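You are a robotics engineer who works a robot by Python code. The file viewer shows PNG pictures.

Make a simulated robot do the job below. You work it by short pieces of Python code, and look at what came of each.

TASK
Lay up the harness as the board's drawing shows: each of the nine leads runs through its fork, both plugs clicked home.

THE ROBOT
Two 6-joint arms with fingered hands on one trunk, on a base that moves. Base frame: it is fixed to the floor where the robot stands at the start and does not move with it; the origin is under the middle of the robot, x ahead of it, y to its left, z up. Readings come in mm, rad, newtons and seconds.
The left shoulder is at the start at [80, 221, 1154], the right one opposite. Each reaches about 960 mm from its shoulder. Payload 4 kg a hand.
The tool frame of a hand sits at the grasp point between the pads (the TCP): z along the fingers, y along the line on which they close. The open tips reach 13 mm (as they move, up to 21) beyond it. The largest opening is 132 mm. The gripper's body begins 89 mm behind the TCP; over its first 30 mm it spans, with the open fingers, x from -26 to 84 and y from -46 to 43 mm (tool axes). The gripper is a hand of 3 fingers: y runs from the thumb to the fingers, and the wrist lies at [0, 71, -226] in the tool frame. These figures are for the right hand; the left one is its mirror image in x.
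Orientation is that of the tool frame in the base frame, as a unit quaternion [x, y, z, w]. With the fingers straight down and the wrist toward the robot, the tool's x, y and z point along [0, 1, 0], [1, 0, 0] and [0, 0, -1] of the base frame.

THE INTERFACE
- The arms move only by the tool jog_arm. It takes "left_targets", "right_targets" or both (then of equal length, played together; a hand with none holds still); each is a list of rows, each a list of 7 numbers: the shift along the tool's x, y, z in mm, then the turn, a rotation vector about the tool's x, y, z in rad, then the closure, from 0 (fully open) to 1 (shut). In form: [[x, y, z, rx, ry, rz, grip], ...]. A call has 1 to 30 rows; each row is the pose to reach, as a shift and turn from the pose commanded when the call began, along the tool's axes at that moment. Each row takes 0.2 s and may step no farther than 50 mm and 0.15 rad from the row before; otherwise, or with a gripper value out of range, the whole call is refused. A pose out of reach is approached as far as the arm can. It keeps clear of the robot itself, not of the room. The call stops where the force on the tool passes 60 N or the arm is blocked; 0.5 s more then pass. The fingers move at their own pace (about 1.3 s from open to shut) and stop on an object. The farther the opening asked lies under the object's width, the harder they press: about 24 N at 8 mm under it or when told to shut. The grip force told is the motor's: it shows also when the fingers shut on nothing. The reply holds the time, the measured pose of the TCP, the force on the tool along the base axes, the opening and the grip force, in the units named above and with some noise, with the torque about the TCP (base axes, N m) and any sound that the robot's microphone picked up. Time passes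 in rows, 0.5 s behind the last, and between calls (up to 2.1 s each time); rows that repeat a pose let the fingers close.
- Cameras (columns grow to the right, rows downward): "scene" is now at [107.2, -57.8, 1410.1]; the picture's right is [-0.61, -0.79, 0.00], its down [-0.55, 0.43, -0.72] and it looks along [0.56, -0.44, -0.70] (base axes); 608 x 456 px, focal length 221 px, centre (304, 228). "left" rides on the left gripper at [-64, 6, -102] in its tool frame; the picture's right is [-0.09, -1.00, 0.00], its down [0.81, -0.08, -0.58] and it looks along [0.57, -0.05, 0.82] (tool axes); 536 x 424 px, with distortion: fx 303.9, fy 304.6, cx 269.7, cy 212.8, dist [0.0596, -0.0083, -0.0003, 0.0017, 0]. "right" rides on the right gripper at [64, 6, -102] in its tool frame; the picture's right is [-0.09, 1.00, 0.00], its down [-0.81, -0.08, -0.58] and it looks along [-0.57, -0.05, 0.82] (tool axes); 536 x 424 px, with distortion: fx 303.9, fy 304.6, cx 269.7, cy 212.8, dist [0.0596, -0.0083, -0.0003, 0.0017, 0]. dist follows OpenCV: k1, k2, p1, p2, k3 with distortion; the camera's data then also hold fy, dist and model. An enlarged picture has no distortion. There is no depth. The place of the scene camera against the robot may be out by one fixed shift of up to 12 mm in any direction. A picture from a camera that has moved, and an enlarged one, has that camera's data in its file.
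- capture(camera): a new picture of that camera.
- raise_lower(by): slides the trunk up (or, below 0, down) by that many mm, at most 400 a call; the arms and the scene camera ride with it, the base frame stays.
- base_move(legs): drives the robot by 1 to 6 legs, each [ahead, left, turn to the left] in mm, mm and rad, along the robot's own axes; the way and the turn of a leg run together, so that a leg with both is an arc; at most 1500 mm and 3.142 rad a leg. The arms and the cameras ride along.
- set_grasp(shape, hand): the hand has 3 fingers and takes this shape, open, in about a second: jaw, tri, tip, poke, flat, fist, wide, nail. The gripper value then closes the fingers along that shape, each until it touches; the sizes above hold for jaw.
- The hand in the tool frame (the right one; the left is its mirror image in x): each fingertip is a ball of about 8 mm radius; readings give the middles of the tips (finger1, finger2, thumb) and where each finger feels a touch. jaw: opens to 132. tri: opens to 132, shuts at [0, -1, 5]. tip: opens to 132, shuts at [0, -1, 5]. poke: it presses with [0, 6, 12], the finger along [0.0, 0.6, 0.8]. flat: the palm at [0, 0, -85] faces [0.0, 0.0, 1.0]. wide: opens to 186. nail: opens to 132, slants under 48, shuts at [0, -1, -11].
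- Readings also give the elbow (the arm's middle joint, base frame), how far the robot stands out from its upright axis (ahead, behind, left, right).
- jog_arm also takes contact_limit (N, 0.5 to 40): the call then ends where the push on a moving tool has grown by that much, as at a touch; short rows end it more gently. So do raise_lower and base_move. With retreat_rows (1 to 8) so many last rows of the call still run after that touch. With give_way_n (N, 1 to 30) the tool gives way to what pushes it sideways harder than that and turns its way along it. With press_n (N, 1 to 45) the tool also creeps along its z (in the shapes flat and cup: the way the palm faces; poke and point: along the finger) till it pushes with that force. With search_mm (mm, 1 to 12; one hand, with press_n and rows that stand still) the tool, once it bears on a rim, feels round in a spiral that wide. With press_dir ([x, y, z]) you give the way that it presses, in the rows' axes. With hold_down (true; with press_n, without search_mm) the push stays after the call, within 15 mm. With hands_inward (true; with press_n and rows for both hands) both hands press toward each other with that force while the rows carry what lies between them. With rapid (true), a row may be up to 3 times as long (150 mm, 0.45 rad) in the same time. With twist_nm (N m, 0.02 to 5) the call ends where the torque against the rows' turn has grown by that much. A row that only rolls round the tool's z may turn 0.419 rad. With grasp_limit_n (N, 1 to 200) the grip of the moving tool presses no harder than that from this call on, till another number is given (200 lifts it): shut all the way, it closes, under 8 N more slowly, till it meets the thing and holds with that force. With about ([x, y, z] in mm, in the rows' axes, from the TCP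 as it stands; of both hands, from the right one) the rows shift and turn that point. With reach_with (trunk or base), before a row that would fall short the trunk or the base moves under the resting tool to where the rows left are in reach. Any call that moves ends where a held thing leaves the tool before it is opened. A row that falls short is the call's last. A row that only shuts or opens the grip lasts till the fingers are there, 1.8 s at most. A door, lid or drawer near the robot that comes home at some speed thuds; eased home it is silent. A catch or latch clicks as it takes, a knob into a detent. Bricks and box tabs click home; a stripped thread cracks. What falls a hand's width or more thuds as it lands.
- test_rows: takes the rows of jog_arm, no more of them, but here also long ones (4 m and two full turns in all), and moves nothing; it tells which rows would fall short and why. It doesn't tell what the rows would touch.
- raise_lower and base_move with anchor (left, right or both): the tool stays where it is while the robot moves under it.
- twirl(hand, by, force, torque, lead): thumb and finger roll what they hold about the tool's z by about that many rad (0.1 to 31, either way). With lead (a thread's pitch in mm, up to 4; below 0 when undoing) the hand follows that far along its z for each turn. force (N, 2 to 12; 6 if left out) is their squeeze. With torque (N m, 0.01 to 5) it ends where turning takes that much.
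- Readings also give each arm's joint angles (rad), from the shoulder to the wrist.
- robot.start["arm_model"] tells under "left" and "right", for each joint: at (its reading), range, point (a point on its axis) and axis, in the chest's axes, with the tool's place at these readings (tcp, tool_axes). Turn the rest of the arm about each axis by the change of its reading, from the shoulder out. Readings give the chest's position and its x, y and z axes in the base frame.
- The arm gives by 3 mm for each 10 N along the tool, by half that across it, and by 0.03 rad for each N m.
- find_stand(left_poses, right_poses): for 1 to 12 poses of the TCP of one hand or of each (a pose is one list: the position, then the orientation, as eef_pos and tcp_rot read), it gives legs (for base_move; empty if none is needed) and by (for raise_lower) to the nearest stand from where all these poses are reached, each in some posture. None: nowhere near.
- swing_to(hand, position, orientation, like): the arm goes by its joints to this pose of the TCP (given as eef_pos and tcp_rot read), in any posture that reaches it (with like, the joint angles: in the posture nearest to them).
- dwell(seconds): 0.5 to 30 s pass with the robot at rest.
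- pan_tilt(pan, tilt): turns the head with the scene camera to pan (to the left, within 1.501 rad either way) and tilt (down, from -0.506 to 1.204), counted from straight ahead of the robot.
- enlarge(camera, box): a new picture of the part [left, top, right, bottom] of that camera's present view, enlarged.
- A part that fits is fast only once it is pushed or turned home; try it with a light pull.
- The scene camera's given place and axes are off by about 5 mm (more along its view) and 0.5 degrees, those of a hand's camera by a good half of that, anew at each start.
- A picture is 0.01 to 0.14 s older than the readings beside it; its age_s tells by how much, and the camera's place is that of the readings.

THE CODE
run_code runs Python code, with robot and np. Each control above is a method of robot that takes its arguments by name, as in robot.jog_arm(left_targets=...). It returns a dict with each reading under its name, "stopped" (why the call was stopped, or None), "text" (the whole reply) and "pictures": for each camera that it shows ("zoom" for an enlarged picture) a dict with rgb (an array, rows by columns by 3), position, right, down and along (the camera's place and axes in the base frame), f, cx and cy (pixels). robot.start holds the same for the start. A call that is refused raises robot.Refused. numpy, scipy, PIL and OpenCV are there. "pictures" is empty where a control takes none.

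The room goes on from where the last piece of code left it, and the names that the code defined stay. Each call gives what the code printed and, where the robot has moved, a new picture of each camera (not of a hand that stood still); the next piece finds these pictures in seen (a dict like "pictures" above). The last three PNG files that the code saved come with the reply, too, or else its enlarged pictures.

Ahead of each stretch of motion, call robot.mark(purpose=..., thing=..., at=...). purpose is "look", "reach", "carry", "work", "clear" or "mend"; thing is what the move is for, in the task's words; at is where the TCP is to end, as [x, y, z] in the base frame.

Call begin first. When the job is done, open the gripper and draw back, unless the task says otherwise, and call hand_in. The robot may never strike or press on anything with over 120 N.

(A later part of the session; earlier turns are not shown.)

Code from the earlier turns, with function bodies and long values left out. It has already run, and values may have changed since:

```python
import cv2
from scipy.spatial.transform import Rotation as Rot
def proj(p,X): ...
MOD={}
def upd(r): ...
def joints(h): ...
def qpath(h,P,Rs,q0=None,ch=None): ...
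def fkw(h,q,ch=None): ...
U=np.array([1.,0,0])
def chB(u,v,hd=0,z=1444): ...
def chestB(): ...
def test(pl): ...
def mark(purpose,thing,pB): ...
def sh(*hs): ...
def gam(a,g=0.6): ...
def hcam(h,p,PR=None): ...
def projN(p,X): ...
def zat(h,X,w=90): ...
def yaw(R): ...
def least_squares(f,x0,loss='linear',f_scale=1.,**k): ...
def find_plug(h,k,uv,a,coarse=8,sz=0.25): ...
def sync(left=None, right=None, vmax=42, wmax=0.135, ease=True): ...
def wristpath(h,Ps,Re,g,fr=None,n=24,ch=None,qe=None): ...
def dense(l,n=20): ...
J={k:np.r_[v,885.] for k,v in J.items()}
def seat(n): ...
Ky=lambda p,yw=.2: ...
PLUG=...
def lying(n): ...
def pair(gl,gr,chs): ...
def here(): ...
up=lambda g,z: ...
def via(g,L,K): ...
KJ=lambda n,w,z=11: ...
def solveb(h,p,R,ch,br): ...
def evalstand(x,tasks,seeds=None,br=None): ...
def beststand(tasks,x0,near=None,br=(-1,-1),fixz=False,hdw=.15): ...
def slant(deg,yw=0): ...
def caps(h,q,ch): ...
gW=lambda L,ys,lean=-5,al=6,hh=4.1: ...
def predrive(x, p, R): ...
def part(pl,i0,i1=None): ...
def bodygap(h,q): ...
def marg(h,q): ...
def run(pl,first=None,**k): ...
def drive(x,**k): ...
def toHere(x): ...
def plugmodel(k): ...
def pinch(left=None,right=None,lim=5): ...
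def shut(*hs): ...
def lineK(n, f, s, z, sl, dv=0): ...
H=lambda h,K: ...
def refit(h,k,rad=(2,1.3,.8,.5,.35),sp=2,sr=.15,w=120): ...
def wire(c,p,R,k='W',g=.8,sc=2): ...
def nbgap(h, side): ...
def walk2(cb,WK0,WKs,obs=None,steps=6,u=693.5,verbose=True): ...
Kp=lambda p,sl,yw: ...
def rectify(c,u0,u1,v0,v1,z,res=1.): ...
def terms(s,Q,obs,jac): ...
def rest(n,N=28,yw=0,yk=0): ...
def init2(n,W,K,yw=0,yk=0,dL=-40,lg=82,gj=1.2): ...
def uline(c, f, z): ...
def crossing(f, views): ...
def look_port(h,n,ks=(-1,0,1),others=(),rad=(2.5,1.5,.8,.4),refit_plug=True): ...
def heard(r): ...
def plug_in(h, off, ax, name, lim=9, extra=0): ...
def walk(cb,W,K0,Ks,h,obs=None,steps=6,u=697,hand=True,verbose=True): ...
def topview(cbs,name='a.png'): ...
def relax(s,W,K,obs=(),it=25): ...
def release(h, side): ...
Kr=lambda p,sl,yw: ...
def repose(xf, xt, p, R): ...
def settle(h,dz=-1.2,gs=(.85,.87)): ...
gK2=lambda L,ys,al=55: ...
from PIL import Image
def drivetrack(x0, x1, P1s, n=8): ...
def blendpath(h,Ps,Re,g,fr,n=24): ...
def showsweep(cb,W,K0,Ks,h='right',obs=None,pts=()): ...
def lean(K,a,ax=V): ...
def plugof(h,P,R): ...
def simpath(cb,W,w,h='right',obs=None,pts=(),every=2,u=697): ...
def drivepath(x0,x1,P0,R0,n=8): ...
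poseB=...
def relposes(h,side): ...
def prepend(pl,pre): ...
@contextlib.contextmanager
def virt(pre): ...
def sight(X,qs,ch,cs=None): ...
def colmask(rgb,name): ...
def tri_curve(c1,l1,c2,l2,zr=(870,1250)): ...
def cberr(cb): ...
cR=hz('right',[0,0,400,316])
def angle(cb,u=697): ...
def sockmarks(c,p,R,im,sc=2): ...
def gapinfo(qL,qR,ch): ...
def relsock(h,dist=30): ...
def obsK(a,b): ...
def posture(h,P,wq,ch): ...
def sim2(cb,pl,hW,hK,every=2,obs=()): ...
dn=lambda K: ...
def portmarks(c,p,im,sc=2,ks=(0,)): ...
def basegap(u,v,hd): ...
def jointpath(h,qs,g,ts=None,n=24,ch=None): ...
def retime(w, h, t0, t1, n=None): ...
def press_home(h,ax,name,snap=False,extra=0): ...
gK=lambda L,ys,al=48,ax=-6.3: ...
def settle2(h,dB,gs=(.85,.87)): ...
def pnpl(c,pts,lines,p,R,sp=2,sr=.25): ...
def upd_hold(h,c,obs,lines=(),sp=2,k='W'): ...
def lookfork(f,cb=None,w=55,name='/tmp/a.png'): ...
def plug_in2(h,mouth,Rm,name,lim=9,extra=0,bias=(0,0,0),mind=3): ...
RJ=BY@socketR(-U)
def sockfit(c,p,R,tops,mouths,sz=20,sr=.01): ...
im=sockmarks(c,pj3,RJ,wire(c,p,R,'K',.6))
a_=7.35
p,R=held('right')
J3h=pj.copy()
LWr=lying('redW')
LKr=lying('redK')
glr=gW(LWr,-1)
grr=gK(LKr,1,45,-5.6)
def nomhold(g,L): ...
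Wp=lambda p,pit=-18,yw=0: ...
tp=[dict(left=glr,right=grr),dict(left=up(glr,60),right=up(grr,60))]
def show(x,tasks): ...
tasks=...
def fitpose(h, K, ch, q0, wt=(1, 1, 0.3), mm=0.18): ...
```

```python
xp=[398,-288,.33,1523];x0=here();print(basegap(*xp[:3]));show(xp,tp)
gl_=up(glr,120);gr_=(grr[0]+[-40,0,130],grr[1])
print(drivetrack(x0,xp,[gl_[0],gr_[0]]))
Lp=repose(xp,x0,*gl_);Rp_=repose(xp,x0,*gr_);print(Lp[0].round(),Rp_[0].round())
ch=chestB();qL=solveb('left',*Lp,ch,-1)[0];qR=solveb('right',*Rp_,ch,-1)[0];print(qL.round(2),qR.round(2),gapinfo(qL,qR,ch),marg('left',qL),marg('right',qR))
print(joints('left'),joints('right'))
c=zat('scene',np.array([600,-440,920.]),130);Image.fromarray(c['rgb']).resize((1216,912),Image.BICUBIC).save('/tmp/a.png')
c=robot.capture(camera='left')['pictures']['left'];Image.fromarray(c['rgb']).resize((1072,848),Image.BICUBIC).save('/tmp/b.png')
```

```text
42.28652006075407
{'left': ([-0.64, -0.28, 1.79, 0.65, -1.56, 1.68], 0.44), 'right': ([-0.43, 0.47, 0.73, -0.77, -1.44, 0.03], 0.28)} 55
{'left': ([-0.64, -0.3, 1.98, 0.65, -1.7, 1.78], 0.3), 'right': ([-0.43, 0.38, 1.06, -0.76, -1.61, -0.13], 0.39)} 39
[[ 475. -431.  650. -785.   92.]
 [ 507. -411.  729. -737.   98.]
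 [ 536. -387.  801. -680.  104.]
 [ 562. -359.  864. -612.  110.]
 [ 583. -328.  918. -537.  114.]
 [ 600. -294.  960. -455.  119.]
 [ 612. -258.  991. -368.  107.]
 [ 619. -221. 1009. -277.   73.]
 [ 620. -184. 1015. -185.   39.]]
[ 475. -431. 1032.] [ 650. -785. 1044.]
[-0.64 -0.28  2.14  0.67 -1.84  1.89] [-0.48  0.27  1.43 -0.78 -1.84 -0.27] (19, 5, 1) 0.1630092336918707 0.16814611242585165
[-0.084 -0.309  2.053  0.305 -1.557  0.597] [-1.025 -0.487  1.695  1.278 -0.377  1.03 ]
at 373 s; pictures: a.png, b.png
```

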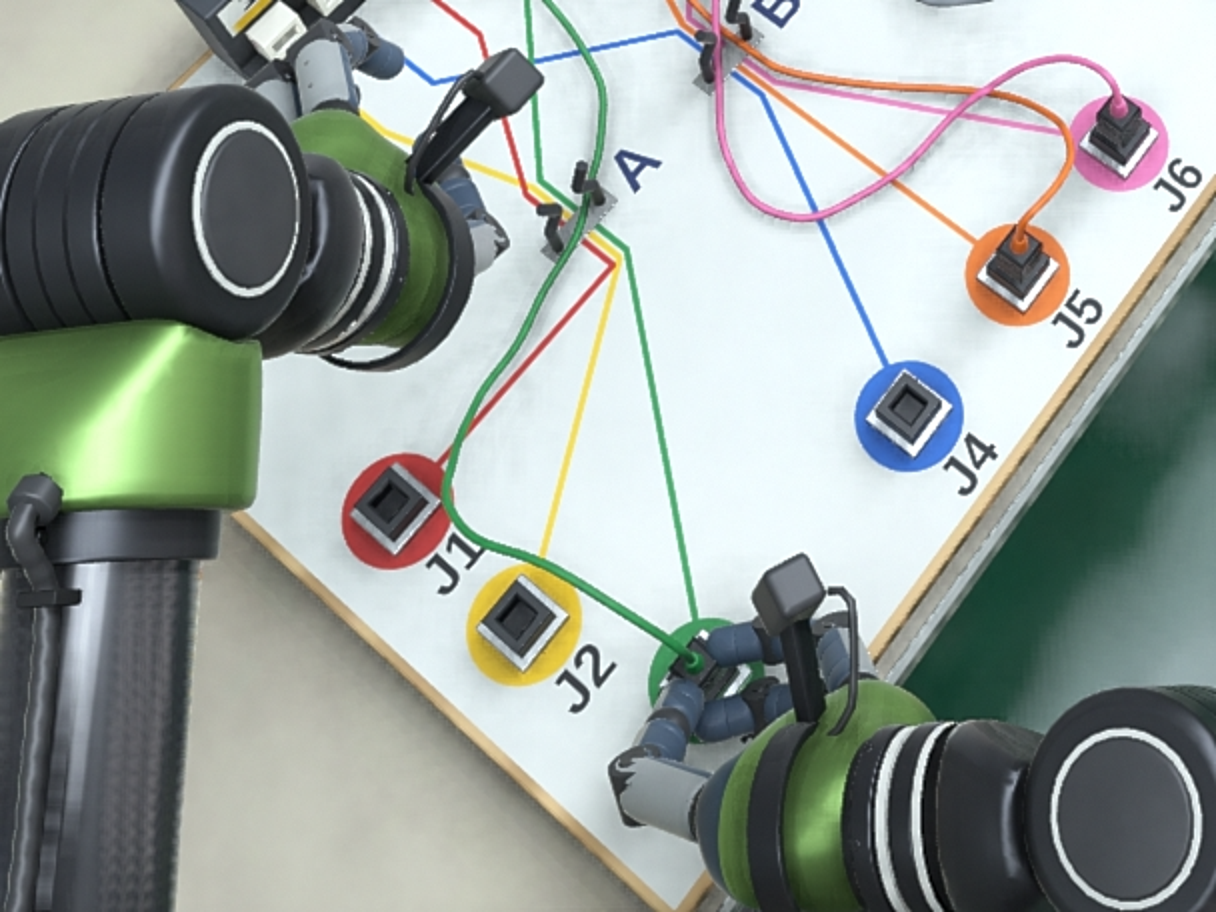

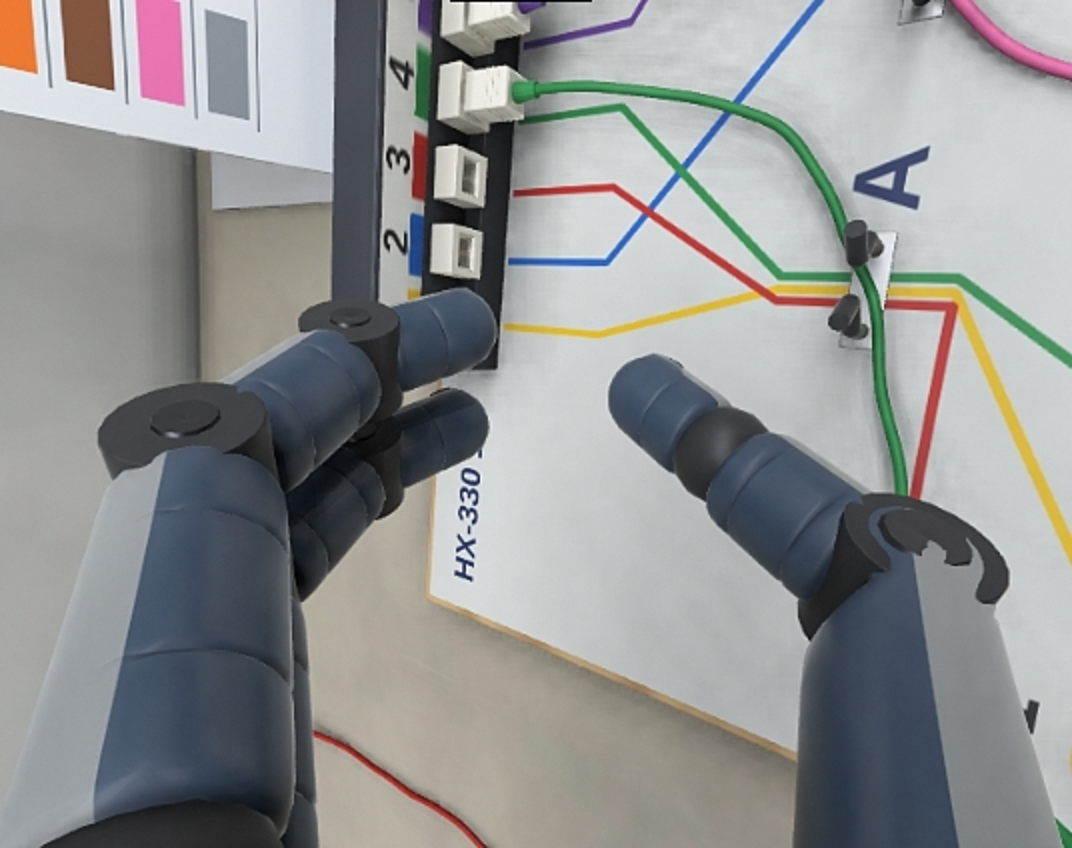

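```python
gl_=(glr[0]+[20,60,125],glr[1]);gr_=(grr[0]+[-60,-20,150],grr[1])
print(drivetrack(x0,xp,[gl_[0],gr_[0]]))
Lp=repose(xp,x0,*gl_);Rp_=repose(xp,x0,*gr_);print(Lp[0].round(),Rp_[0].round())
qL=solveb('left',*Lp,ch,-1)[0];qR=solveb('right',*Rp_,ch,-1)[0];print(qL.round(2),qR.round(2),gapinfo(qL,qR,ch),marg('left',qL),marg('right',qR))
pre={'right':relsock('right',32)}
with virt(pre):
    P0=poseB('right')[0];print(P0.round())
    wr=wristpath('right',[P0+[-22,-25,55],[470,-540,1030],[530,-690,1068],Rp_[0]],Rp_[1],.82,[.06,.35,.7,1],qe=qR,n=32)
    wl=retime(wristpath('left',[[630,-410,1040],Lp[0]],Lp[1],.82,[.5,1],qe=qL,n=32),'left',.3,1)
    pl=sync(wl,wr)
    print(pl['right'][0].round()[::2]);print(pl['left'][0].round()[::2])
    print(qpath('right',*pl['right'][:2],ch=ch)[0][::2].round(2))
pl=prepend(pl,pre);test(pl)
```

```text
[[ 538. -422.  623. -776.   92.]
 [ 568. -393.  701. -732.   98.]
 [ 594. -361.  773. -678.  104.]
 [ 615. -325.  836. -615.  110.]
 [ 632. -287.  890. -544.  114.]
 [ 642. -247.  934. -465.  119.]
 [ 647. -206.  966. -382.  107.]
 [ 647. -165.  987. -295.   73.]
 [ 640. -124.  995. -205.   39.]]
[ 538. -422. 1037.] [ 623. -776. 1064.]
[-0.41 -0.26  2.14  0.68 -2.    1.73] [-0.49  0.19  1.59 -0.8  -1.9  -0.33] (58, 5, 2) 0.01032068591735924 0.1071533524037267
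[ 492. -398.  929.]
left rows 23 ikerr 0.000 marg 0.01 dq 0.08 low 192 qend [-0.41 -0.26  2.14  0.68 -2.    1.73]
right rows 23 ikerr 0.000 marg 0.11 dq 0.18 low 135 qend [-0.49  0.19  1.59 -0.8  -1.9  -0.33]
armgap 58 at 22
dist [269. 267. 251. 237. 239. 247. 262. 282. 304. 330. 354. 365.]
[[ 483. -401.  946.]
 [ 470. -430.  991.]
 [ 470. -462. 1005.]
 [ 470. -508. 1020.]
 [ 471. -551. 1034.]
 [ 481. -594. 1047.]
 [ 501. -639. 1060.]
 [ 523. -679. 1067.]
 [ 547. -713. 1068.]
 [ 576. -744. 1067.]
 [ 607. -767. 1066.]
 [ 623. -776. 1064.]]
[[ 732. -476. 1016.]
 [ 732. -476. 1016.]
 [ 721. -465. 1020.]
 [ 699. -446. 1027.]
 [ 674. -426. 1034.]
 [ 651. -414. 1038.]
 [ 628. -410. 1040.]
 [ 604. -410. 1040.]
 [ 580. -412. 1040.]
 [ 559. -415. 1039.]
 [ 543. -420. 1038.]
 [ 538. -422. 1037.]]
[[-1.05 -0.61  1.87  1.13 -0.4   1.13]
 [-0.95 -0.71  2.03  0.98 -0.52  1.01]
 [-0.84 -0.73  2.09  0.8  -0.65  0.88]
 [-0.67 -0.74  2.15  0.61 -0.8   0.74]
 [-0.54 -0.72  2.2   0.42 -0.95  0.59]
 [-0.45 -0.66  2.22  0.24 -1.1   0.45]
 [-0.4  -0.56  2.22  0.05 -1.24  0.31]
 [-0.38 -0.43  2.17 -0.14 -1.39  0.16]
 [-0.4  -0.28  2.09 -0.34 -1.54  0.02]
 [-0.43 -0.11  1.94 -0.53 -1.69 -0.13]
 [-0.47  0.08  1.73 -0.71 -1.83 -0.27]
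 [-0.49  0.19  1.59 -0.8  -1.9  -0.33]]
every row is in reach
at 373 s; pictures: scene
```

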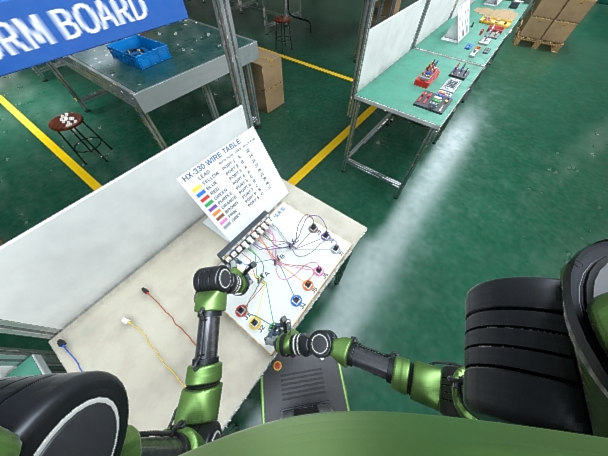

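```python
with virt(pre):
    wl=retime(wristpath('left',[[630,-410,1040],Lp[0]],None,.82,[.5,1],qe=np.array([.68,-1.8,1.73]),n=32),'left',.3,1)
    pl=sync(wl,wr)
pl=prepend(pl,pre)
mark('clear','green lead, black plug',pl['right'][0][-1]);r=run(pl);sh()
c=zat('scene',np.array([600,-440,920.]),130);Image.fromarray(c['rgb']).resize((1216,912),Image.BICUBIC).save('/tmp/a.png');cG1=c
```

```text
left rows 23 ikerr 0.000 marg 0.21 dq 0.08 low 192 qend [-0.37 -0.37  2.22  0.68 -1.8   1.73]
right rows 23 ikerr 0.000 marg 0.11 dq 0.18 low 135 qend [-0.49  0.19  1.59 -0.8  -1.9  -0.33]
armgap 71 at 22
dist [269. 267. 251. 237. 239. 247. 262. 282. 304. 330. 354. 365.]
['stops so far: 1']
t 379.5 left [ 539.6 -423.8 1037.2] F [-0.3  0.5  0.6] w 24.8 gf 0.0 tips [[-12.3, 19.6, 5.0], [12.0, 20.8, 6.1], [0.1, -21.1, 3.7]] []
t 379.5 right [ 622.9 -773.9 1067.7] F [ 0.4 -0.5 -0.5] w 21.9 gf 0.2 tips [[12.1, 18.7, 5.8], [-12.2, 20.3, 5.8], [-0.2, -21.2, 4.1]] []
at 379 s; pictures: scene, right, left, a.png
```

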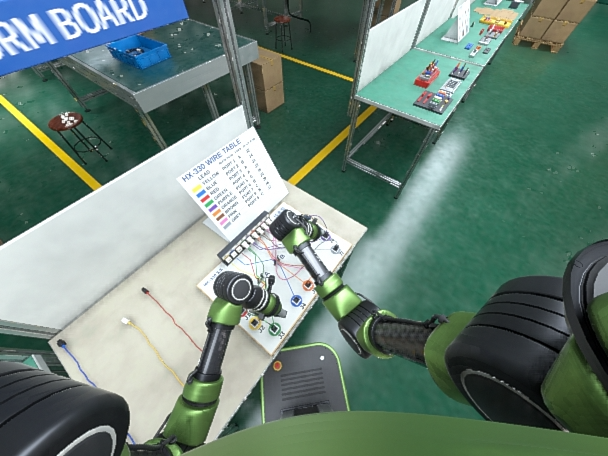

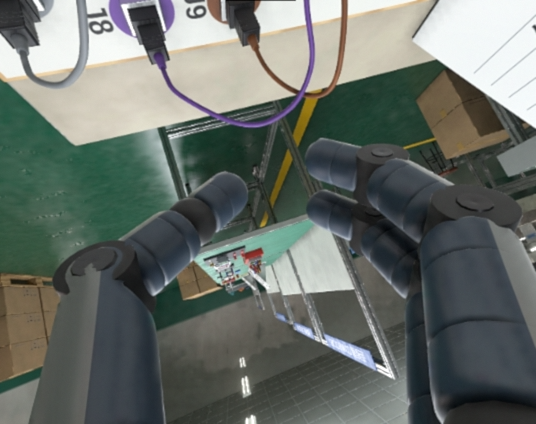

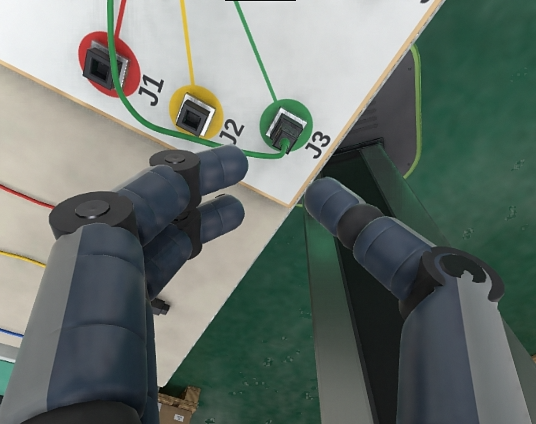

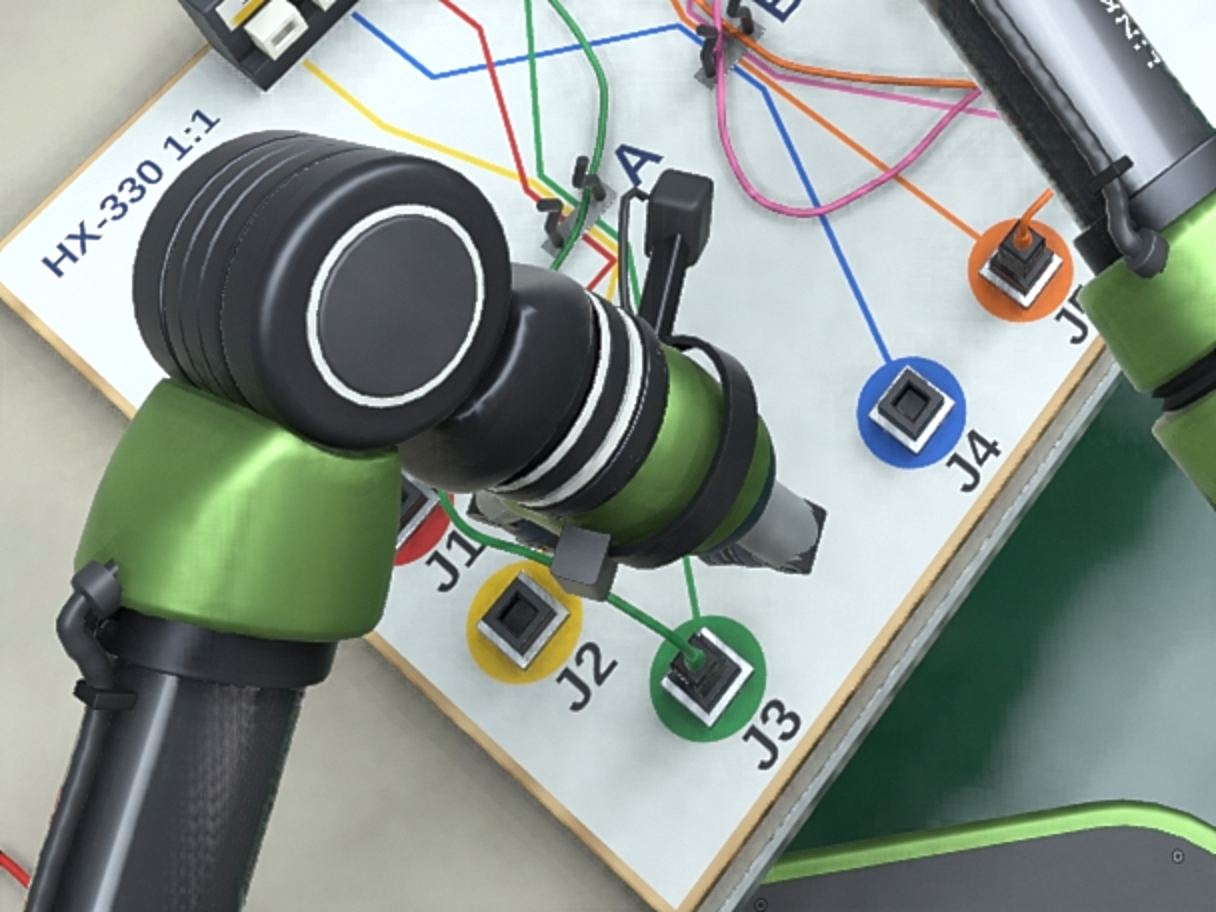

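```python
cL=hcam('left',robot.capture(camera='left')['pictures']['left'])
Lpx=np.array([(110,0),(111,30),(113,60),(118,90),(128,112),(145,125),(175,135),(215,146),(250,154),(275,155),(286,146)],float)
Ld=dense([np.r_[p,0] for p in Lpx],1)[:,:2] if False else np.concatenate([np.linspace(a,b,20) for a,b in zip(Lpx[:-1],Lpx[1:])])
def ray(c,px):
    v=c['along']+c['right']*(px[0]-c['cx'])/c['f']+c['down']*(px[1]-c['cy'])/c['f'];return v/np.linalg.norm(v)
for px in [(520,340),(480,400),(452,465),(447,500),(470,533),(540,558),(620,603),(690,657)]:
    v=ray(cG1,np.array(px)/2);zs=np.arange(870,1010,1.);X=cG1['position']+np.outer((zs-cG1['position'][2])/v[2],v)
    pr=projN(cL,X);dd=np.linalg.norm(pr[:,None]-Ld[None],axis=2).min(1);i=dd.argmin();print(px,X[i].round(),round(dd[i],1))
c1=zat('left',J[1],70);Image.fromarray(sockmarks(c1,J[1],RJ,np.ascontiguousarray(np.array(Image.fromarray(gam(c1['rgb'],.7)).resize((1072,848),Image.BICUBIC))))).save('/tmp/a.png')
c3=zat('left',J3h+[0,0,10],70);Image.fromarray(gam(c3['rgb'],.6)).resize((1072,848),Image.BICUBIC).save('/tmp/b.png')
```

```text
(520, 340) [ 646. -447.  977.] 18.7
(480, 400) [ 664. -424.  914.] 0.3
(452, 465) [ 651. -398.  923.] 0.3
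(447, 500) [ 640. -386.  933.] 0.2
(470, 533) [ 619. -382.  947.] 0.6
(540, 558) [ 588. -392.  957.] 1.0
(620, 603) [ 553. -399.  951.] 0.4
(690, 657) [ 525. -402.  921.] 0.3
at 379 s; pictures: a.png, b.png
```

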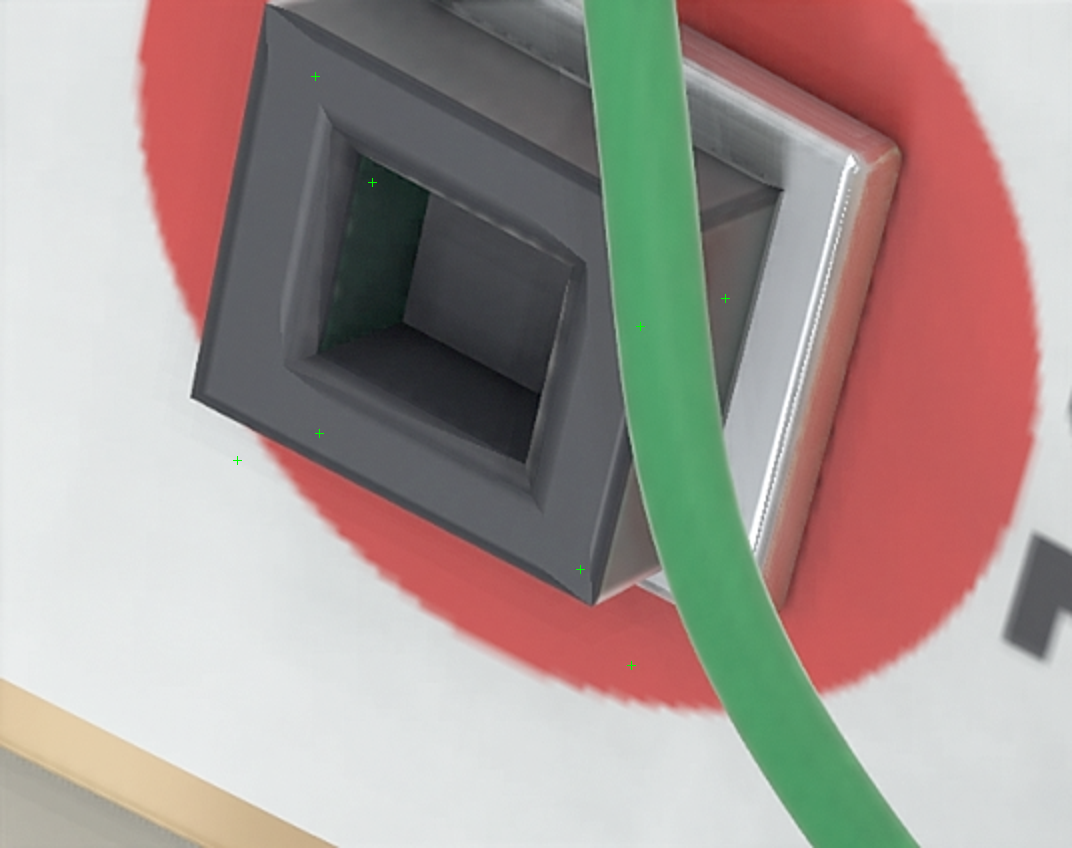

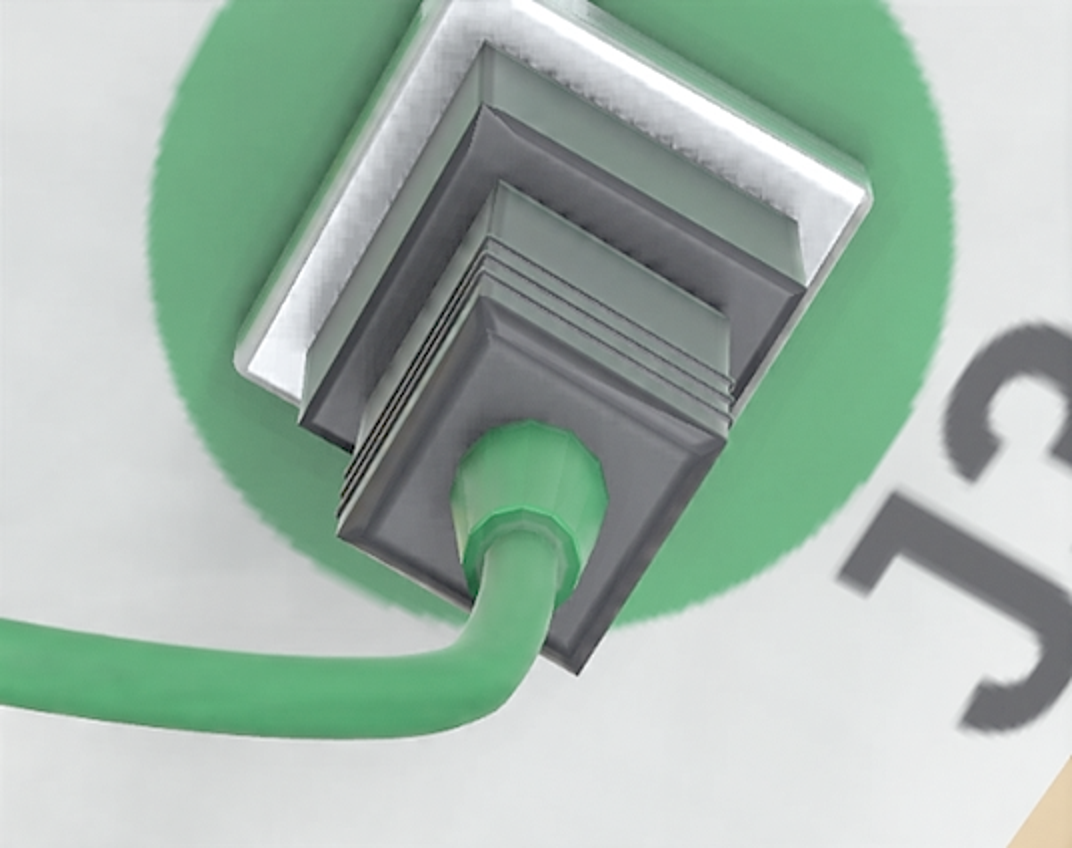

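```python
a1=sockfit(c1,J[1]+[2.5,-1.5,0],RJ,[(191,397),(594,605),(267,3)],[(283,365),(542,510),(585,262),(322,105)],sz=1);J1h=a1[0]
GREEN=np.array([(697,-514,876),(685,-470,890),(664,-424,914),(651,-398,923),(640,-386,933),(619,-382,947),(588,-392,957),(553,-399,951),(525,-402,921)],float)
mark('reach','red lead',gl_[0]);drive(xp);r=upd(robot.raise_lower(by=float(xp[3]-here()[3])));print(here());sh()
pw=find_plug('scene','W',PLUG['redW'][:2],PLUG['redW'][2]) if False else None
for h in('left','right','scene'):
    c=robot.capture(camera=h)['pictures'][h];Image.fromarray(c['rgb']).resize((c['rgb'].shape[1]*2,c['rgb'].shape[0]*2),Image.BICUBIC).save('/tmp/%s.png'%h)
```

```text
pnp rms mm 0.30
[ 671.9 -374.3  885.8] [-0.6  0.6  0.4]
drive None [ 400.48 -285.92    0.33 1569.8 ]
[ 401.576 -285.058    0.334 1521.5  ]
t 383.9 left [ 640.8 -121.2  989. ] F [ 0.3 -0.1  0. ] w 24.8 gf 0.1 tips [[-12.3, 19.6, 5.0], [12.0, 20.8, 6.1], [0.1, -21.1, 3.7]] []
t 383.9 right [ 992.6 -202.  1021.1] F [-0.3 -0.3 -0.3] w 21.9 gf 0.0 tips [[12.1, 18.7, 5.8], [-12.2, 20.3, 5.8], [-0.2, -21.2, 4.1]] []
at 384 s; pictures: scene, right, left, left.png, right.png, scene.png
```

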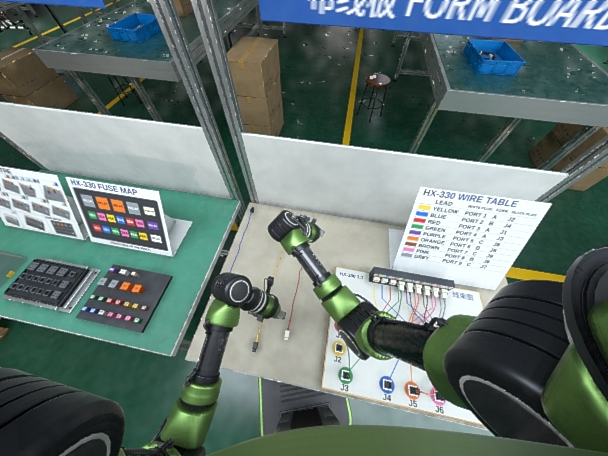

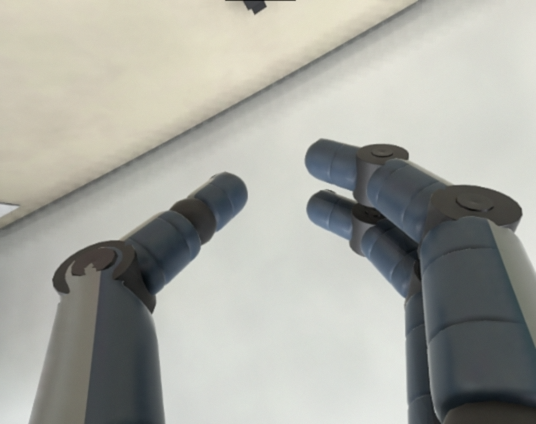

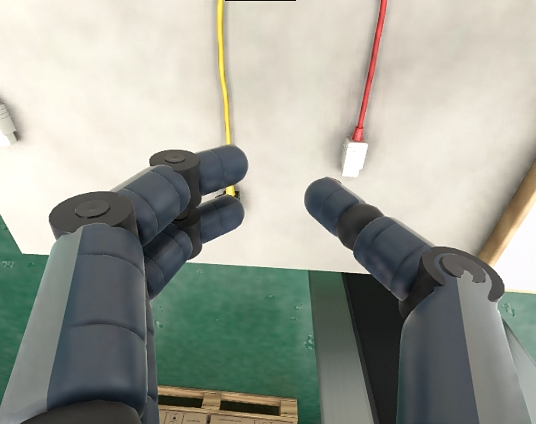

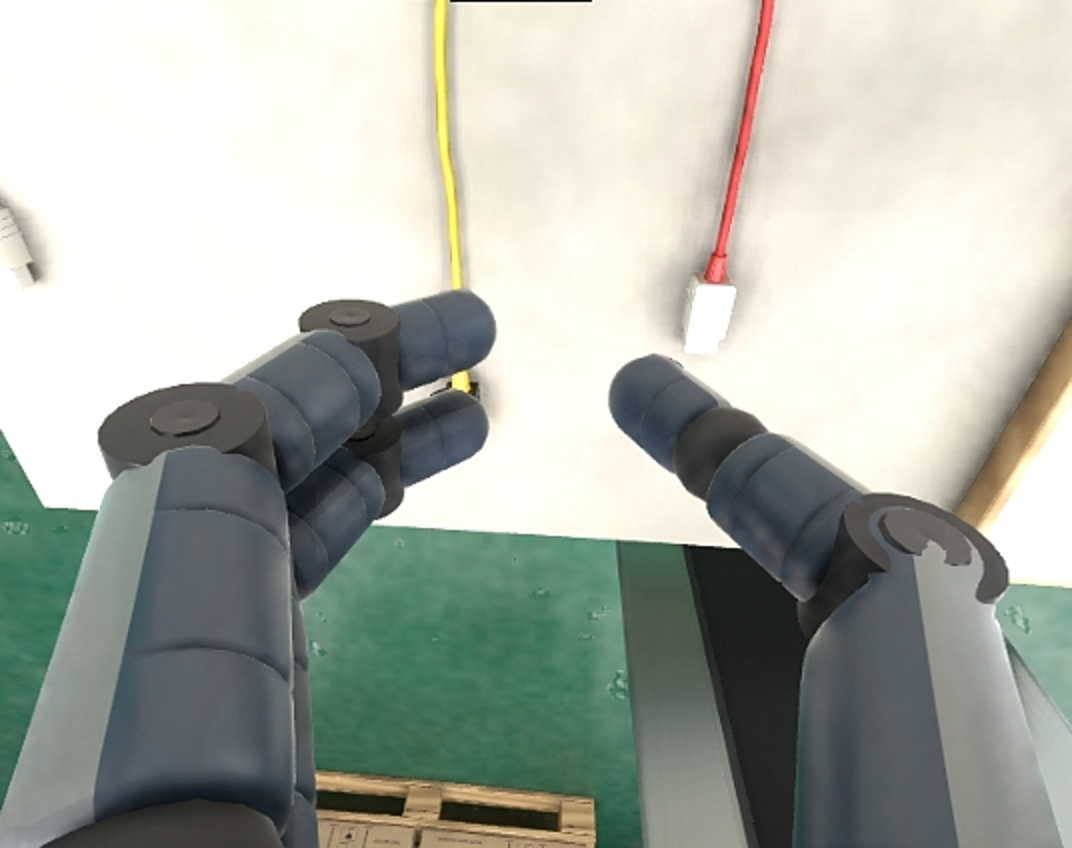

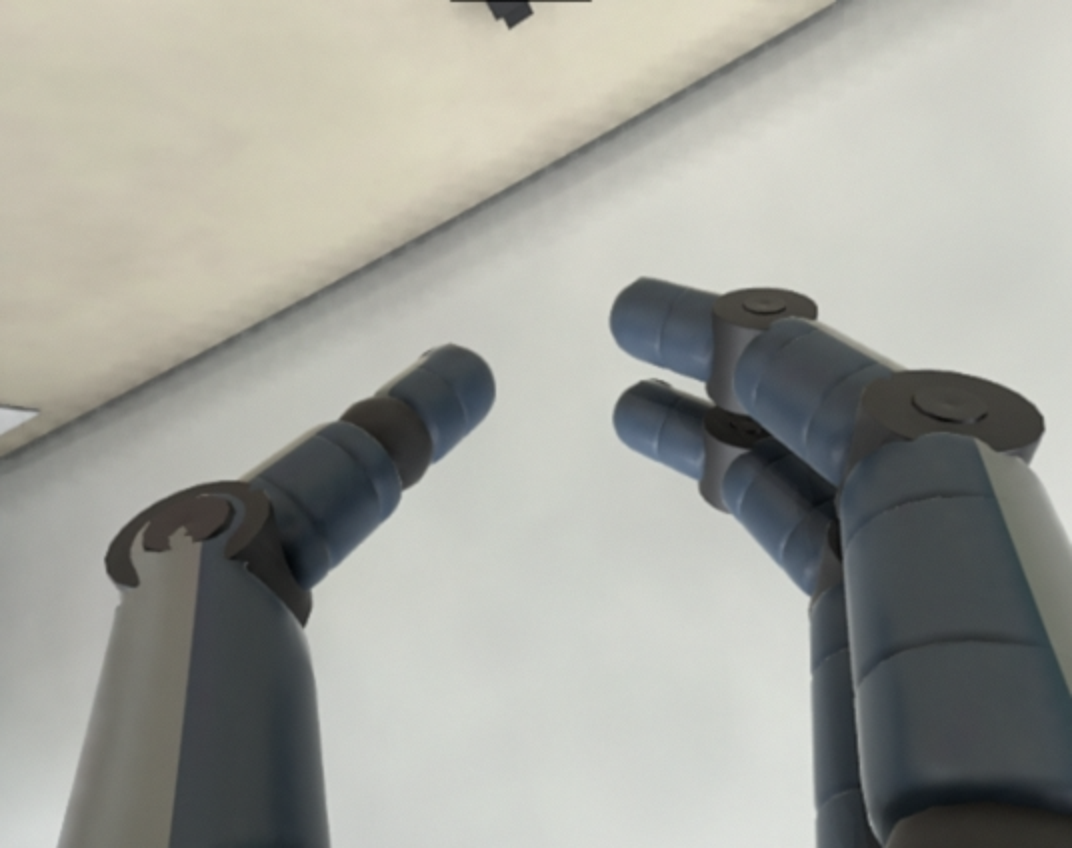

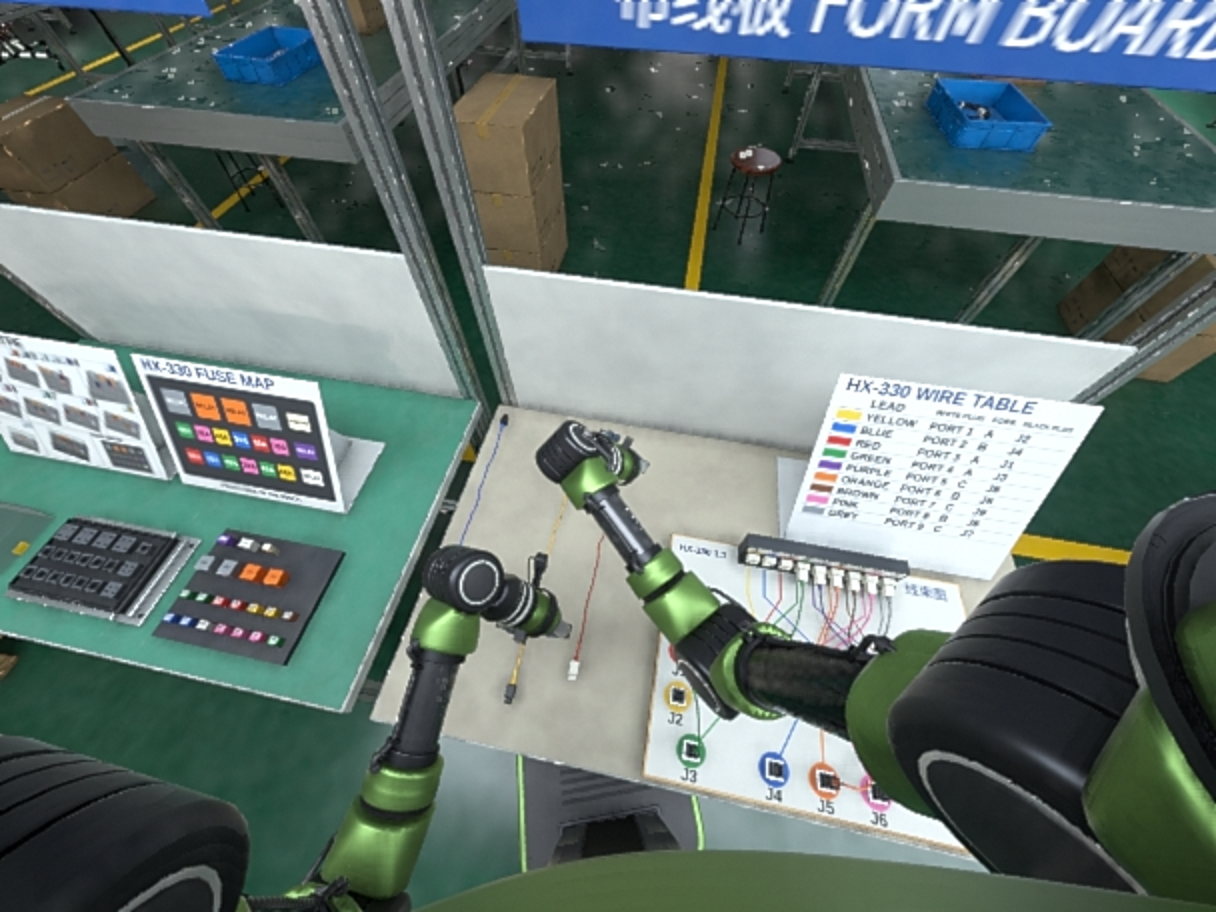

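```python
p,R,im=find_plug('left','W',PLUG['redW'][:2],np.pi);Image.fromarray(np.asarray(im)).save('/tmp/a.png') if not hasattr(im,'save') else im.save('/tmp/a.png')
LWr=(p,R);glr=gW(LWr,-1)
cR=hcam('right',robot.capture(camera='right')['pictures']['right']);print('black nose predicted',projN(cR,np.array([LKr[0]+LKr[1]@[19.3,0,0],LKr[0]+LKr[1]@[11,0,0]]))*2)
ch=chestB()
wl=blendpath('left',[up(glr,70)[0]+[6,12,0],up(glr,18)[0]],glr[1],.82,[.8,1])
wr=blendpath('right',[up(grr,85)[0]+[-22,-4,0],up(grr,18)[0]],grr[1],.82,[.8,1])
pl=sync(wl,wr,vmax=36);test(pl)
```

```text
Traceback (most recent call last):
  File "code276", line 1, in <module>
    p,R,im=find_plug('left','W',PLUG['redW'][:2],np.pi);Image.fromarray(np.asarray(im)).save('/tmp/a.png') if not hasattr(im,'save') else im.save('/tmp/a.png')
           ~~~~~~~~~^^^^^^^^^^^^^^^^^^^^^^^^^^^^^^^^^^^
  File "code32", line 4, in find_plug
    p,R,e=fit(M,c,p,RZ(a),cps,coarse=coarse,sp=(20,20,sz));print(h,k,p.round(1),'yaw %.1f'%yaw(R),'res %.2f'%e)
          ~~~^^^^^^^^^^^^^^^^^^^^^^^^^^^^^^^^^^^^^^^^^^^^^
  File "code29", line 72, in fit
    uv0=projN(c,p0[None])[0]+best[2:];o,dd=ray(c,*uv0)
                                           ~~~^^^^^^^^
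TypeError: ray() takes 2 positional arguments but 3 were given
at 384 s; pictures: 690_zoom.png
```

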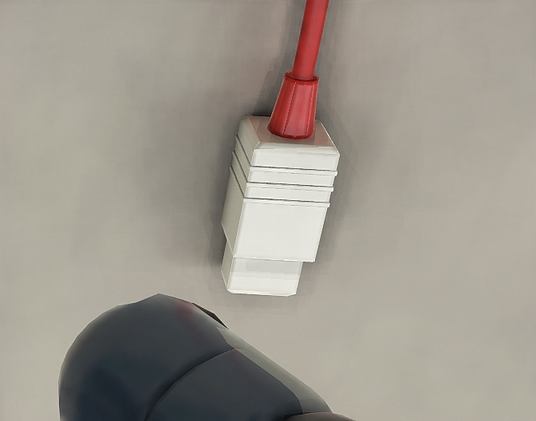

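```python
import linecache,re
for k,v in list(linecache.cache.items()):
    if k.startswith('code') and len(v)==4:
        src=''.join(v[2])
        for nm in('ray','show','sockfit','fitpose','Wp','nomhold','tp','GREEN','Lp','Rp_','cL','cR','Ld','Lpx','gl_','gr_'):
            for m_ in re.finditer(r'^(def %s\(|%s=lambda)'%(nm,nm),src,re.M):
                print(k,nm);
                if nm in('ray','show','Wp'): print('\n'.join(src[m_.start():].split('\n')[:8]));print('---')
```

```text
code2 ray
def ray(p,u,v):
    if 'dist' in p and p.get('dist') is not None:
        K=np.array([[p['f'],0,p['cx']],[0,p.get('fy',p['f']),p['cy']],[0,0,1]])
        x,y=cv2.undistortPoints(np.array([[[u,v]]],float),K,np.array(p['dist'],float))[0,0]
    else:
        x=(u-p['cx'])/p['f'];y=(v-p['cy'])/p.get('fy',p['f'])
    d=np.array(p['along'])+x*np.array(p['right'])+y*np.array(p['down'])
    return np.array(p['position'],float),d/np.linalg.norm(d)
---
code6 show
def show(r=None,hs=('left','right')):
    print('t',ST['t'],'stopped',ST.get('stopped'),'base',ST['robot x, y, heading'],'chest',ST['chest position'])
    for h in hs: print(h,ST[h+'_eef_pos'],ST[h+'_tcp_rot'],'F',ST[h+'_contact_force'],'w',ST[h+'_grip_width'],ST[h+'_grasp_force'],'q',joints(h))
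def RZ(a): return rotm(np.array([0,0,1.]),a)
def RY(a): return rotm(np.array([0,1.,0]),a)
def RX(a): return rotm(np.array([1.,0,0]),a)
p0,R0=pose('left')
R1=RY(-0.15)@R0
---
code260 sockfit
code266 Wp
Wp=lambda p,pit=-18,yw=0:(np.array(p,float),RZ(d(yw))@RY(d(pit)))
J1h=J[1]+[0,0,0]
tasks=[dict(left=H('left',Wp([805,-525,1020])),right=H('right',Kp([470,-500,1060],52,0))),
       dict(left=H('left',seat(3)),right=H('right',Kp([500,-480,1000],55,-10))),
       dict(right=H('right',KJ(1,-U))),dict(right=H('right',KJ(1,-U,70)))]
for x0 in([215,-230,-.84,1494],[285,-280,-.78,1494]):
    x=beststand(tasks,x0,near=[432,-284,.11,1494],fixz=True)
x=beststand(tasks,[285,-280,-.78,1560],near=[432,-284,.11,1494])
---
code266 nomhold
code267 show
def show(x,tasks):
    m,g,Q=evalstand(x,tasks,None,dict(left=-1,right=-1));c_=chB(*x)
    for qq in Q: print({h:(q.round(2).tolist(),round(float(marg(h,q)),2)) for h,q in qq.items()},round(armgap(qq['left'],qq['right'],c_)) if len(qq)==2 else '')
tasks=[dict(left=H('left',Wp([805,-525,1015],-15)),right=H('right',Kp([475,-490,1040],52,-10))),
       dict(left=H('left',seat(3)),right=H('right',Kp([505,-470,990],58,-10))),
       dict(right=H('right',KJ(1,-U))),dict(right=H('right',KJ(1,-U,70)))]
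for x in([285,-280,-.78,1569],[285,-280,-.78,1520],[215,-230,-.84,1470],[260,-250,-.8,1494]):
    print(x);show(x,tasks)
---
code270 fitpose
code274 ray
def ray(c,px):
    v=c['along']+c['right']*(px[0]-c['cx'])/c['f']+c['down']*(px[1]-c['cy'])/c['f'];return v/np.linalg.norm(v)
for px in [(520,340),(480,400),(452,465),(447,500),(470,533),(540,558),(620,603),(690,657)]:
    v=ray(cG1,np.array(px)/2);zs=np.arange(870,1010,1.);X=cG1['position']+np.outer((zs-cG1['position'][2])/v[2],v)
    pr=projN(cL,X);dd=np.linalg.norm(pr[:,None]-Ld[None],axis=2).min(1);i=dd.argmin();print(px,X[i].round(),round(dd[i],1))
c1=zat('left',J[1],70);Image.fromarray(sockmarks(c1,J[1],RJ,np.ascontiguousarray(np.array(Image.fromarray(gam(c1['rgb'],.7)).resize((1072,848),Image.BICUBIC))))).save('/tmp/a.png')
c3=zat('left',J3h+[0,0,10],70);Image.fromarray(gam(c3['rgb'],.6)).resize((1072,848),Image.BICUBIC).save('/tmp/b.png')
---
at 384 s; pictures: none, as the robot has not moved
```

```python
def ray(p,u,v):
    if 'dist' in p and p.get('dist') is not None:
        K=np.array([[p['f'],0,p['cx']],[0,p.get('fy',p['f']),p['cy']],[0,0,1]])
        x,y=cv2.undistortPoints(np.array([[[u,v]]],float),K,np.array(p['dist'],float))[0,0]
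    else:
        x=(u-p['cx'])/p['f'];y=(v-p['cy'])/p.get('fy',p['f'])
    d=np.array(p['along'])+x*np.array(p['right'])+y*np.array(p['down'])
    return np.array(p['position'],float),d/np.linalg.norm(d)
def sv(im,name): (im if hasattr(im,'save') else Image.fromarray(np.asarray(im))).save(name)
p,R,im=find_plug('left','W',PLUG['redW'][:2],np.pi);sv(im,'/tmp/a.png')
LWr=(p,R);glr=gW(LWr,-1)
cR=hcam('right',robot.capture(camera='right')['pictures']['right']);print('black nose predicted',projN(cR,np.array([LKr[0]+LKr[1]@[19.3,0,0],LKr[0]+LKr[1]@[11,0,0]]))*2)
ch=chestB()
wl=blendpath('left',[up(glr,70)[0]+[6,12,0],up(glr,18)[0]],glr[1],.82,[.8,1])
wr=blendpath('right',[up(grr,85)[0]+[-22,-4,0],up(grr,18)[0]],grr[1],.82,[.8,1])
pl=sync(wl,wr,vmax=36);test(pl)
```

```text
left W [ 609.5 -183.9  858. ] yaw 179.3 res 0.09
black nose predicted [[511.419  19.648]
 [503.157   2.988]]
left rows 6 ikerr 0.000 marg 0.24 dq 0.11 low 90 qend [-0.66 -0.29  1.86  0.64 -1.61  1.71]
right rows 6 ikerr 0.000 marg 0.13 dq 0.16 low 34 qend [-0.42  0.41  0.89 -0.76 -1.51 -0.04]
armgap 41 at 2
dist [371. 408. 431.]
every row is in reach
at 384 s; pictures: scene, a.png
```

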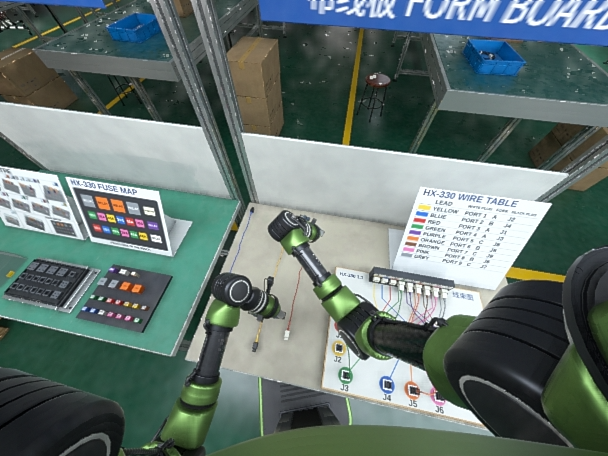

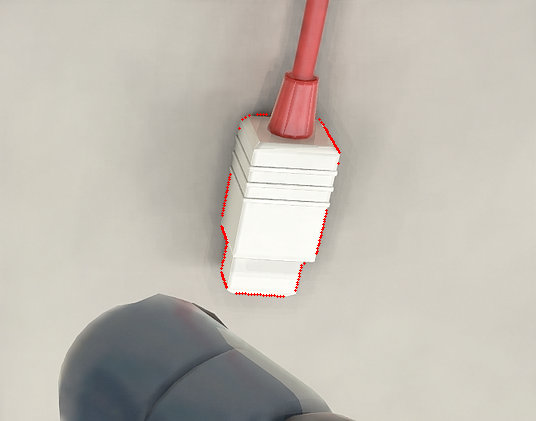

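```python
mark('reach','red lead, both plugs',glr[0]);r=run(pl);sh()
pW,RW,im1=find_plug('left','W',LWr[0][:2],np.radians(yaw(LWr[1])),3);pK,RK,im2=find_plug('right','K',PLUG['redK'][:2],0,5)
sv(im1,'/tmp/a.png');sv(im2,'/tmp/b.png')
```

```text
['stops so far: 1']
t 385.9 left [ 617.3 -186.   883.9] F [0.4 0.7 0.2] w 24.8 gf 0.0 tips [[-12.3, 19.6, 5.0], [12.0, 20.8, 6.1], [0.1, -21.1, 3.7]] []
t 385.9 right [1053.2 -189.   885.2] F [-0.6  0.6 -0.9] w 21.9 gf 0.1 tips [[12.1, 18.7, 5.8], [-12.2, 20.3, 5.8], [-0.2, -21.2, 4.1]] []
left W [ 608.3 -185.   857.3] yaw 179.5 res 0.04
right K [1060.6 -186.8  857.3] yaw -2.2 res 0.10
at 386 s; pictures: scene, right, left, a.png, b.png
```

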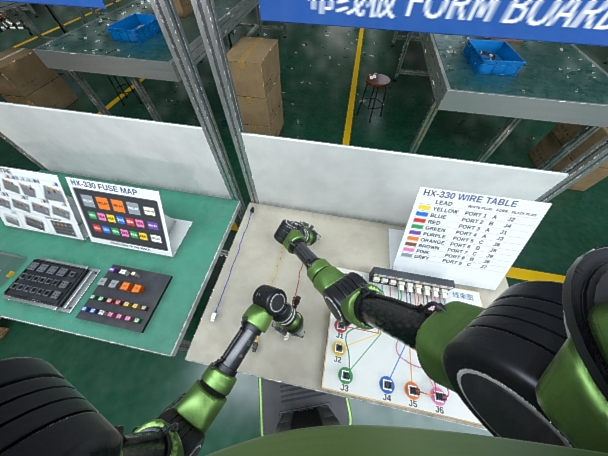

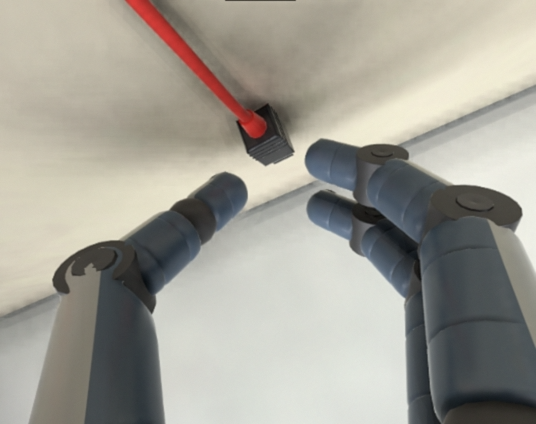

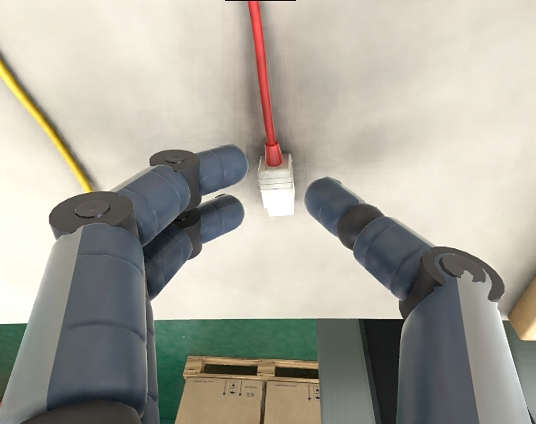

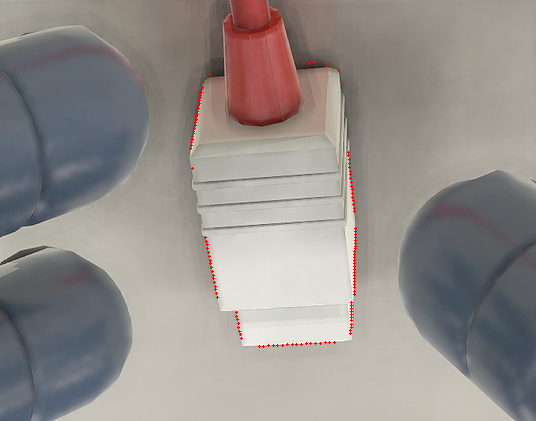

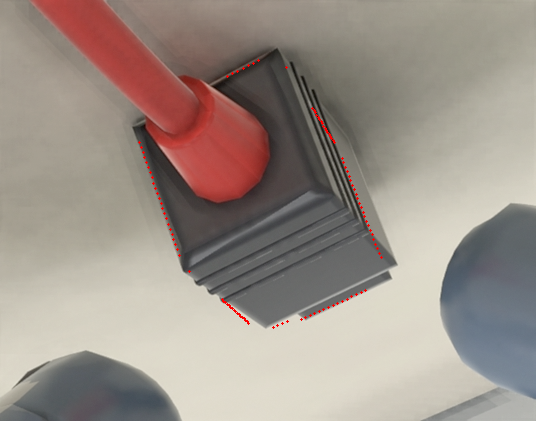

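```python
cK=zat('right',pK,100);Image.fromarray(wire(cK,pK,RK,'K',.55)).save('/tmp/b.png')
for m in [(-9.6,a_,-a_),(-9.6,-a_,-a_),(-9.6,a_,a_),(-9.6,-a_,a_),(11,-a_,a_),(11,a_,a_),(19.3,4.9,5.1),(19.3,-4.9,5.1)]: print(m,(proj(cK,pK+RK@np.array(m))*2).round())
```

```text
(-9.6, 7.35, -7.35) [571.  75.]
(-9.6, -7.35, -7.35) [230. 246.]
(-9.6, 7.35, 7.35) [701. 412.]
(-9.6, -7.35, 7.35) [347. 579.]
(11, -7.35, 7.35) [516. 726.]
(11, 7.35, 7.35) [824. 585.]
(19.3, 4.9, 5.1) [798. 621.]
(19.3, -4.9, 5.1) [603. 709.]
at 386 s; pictures: b.png
```

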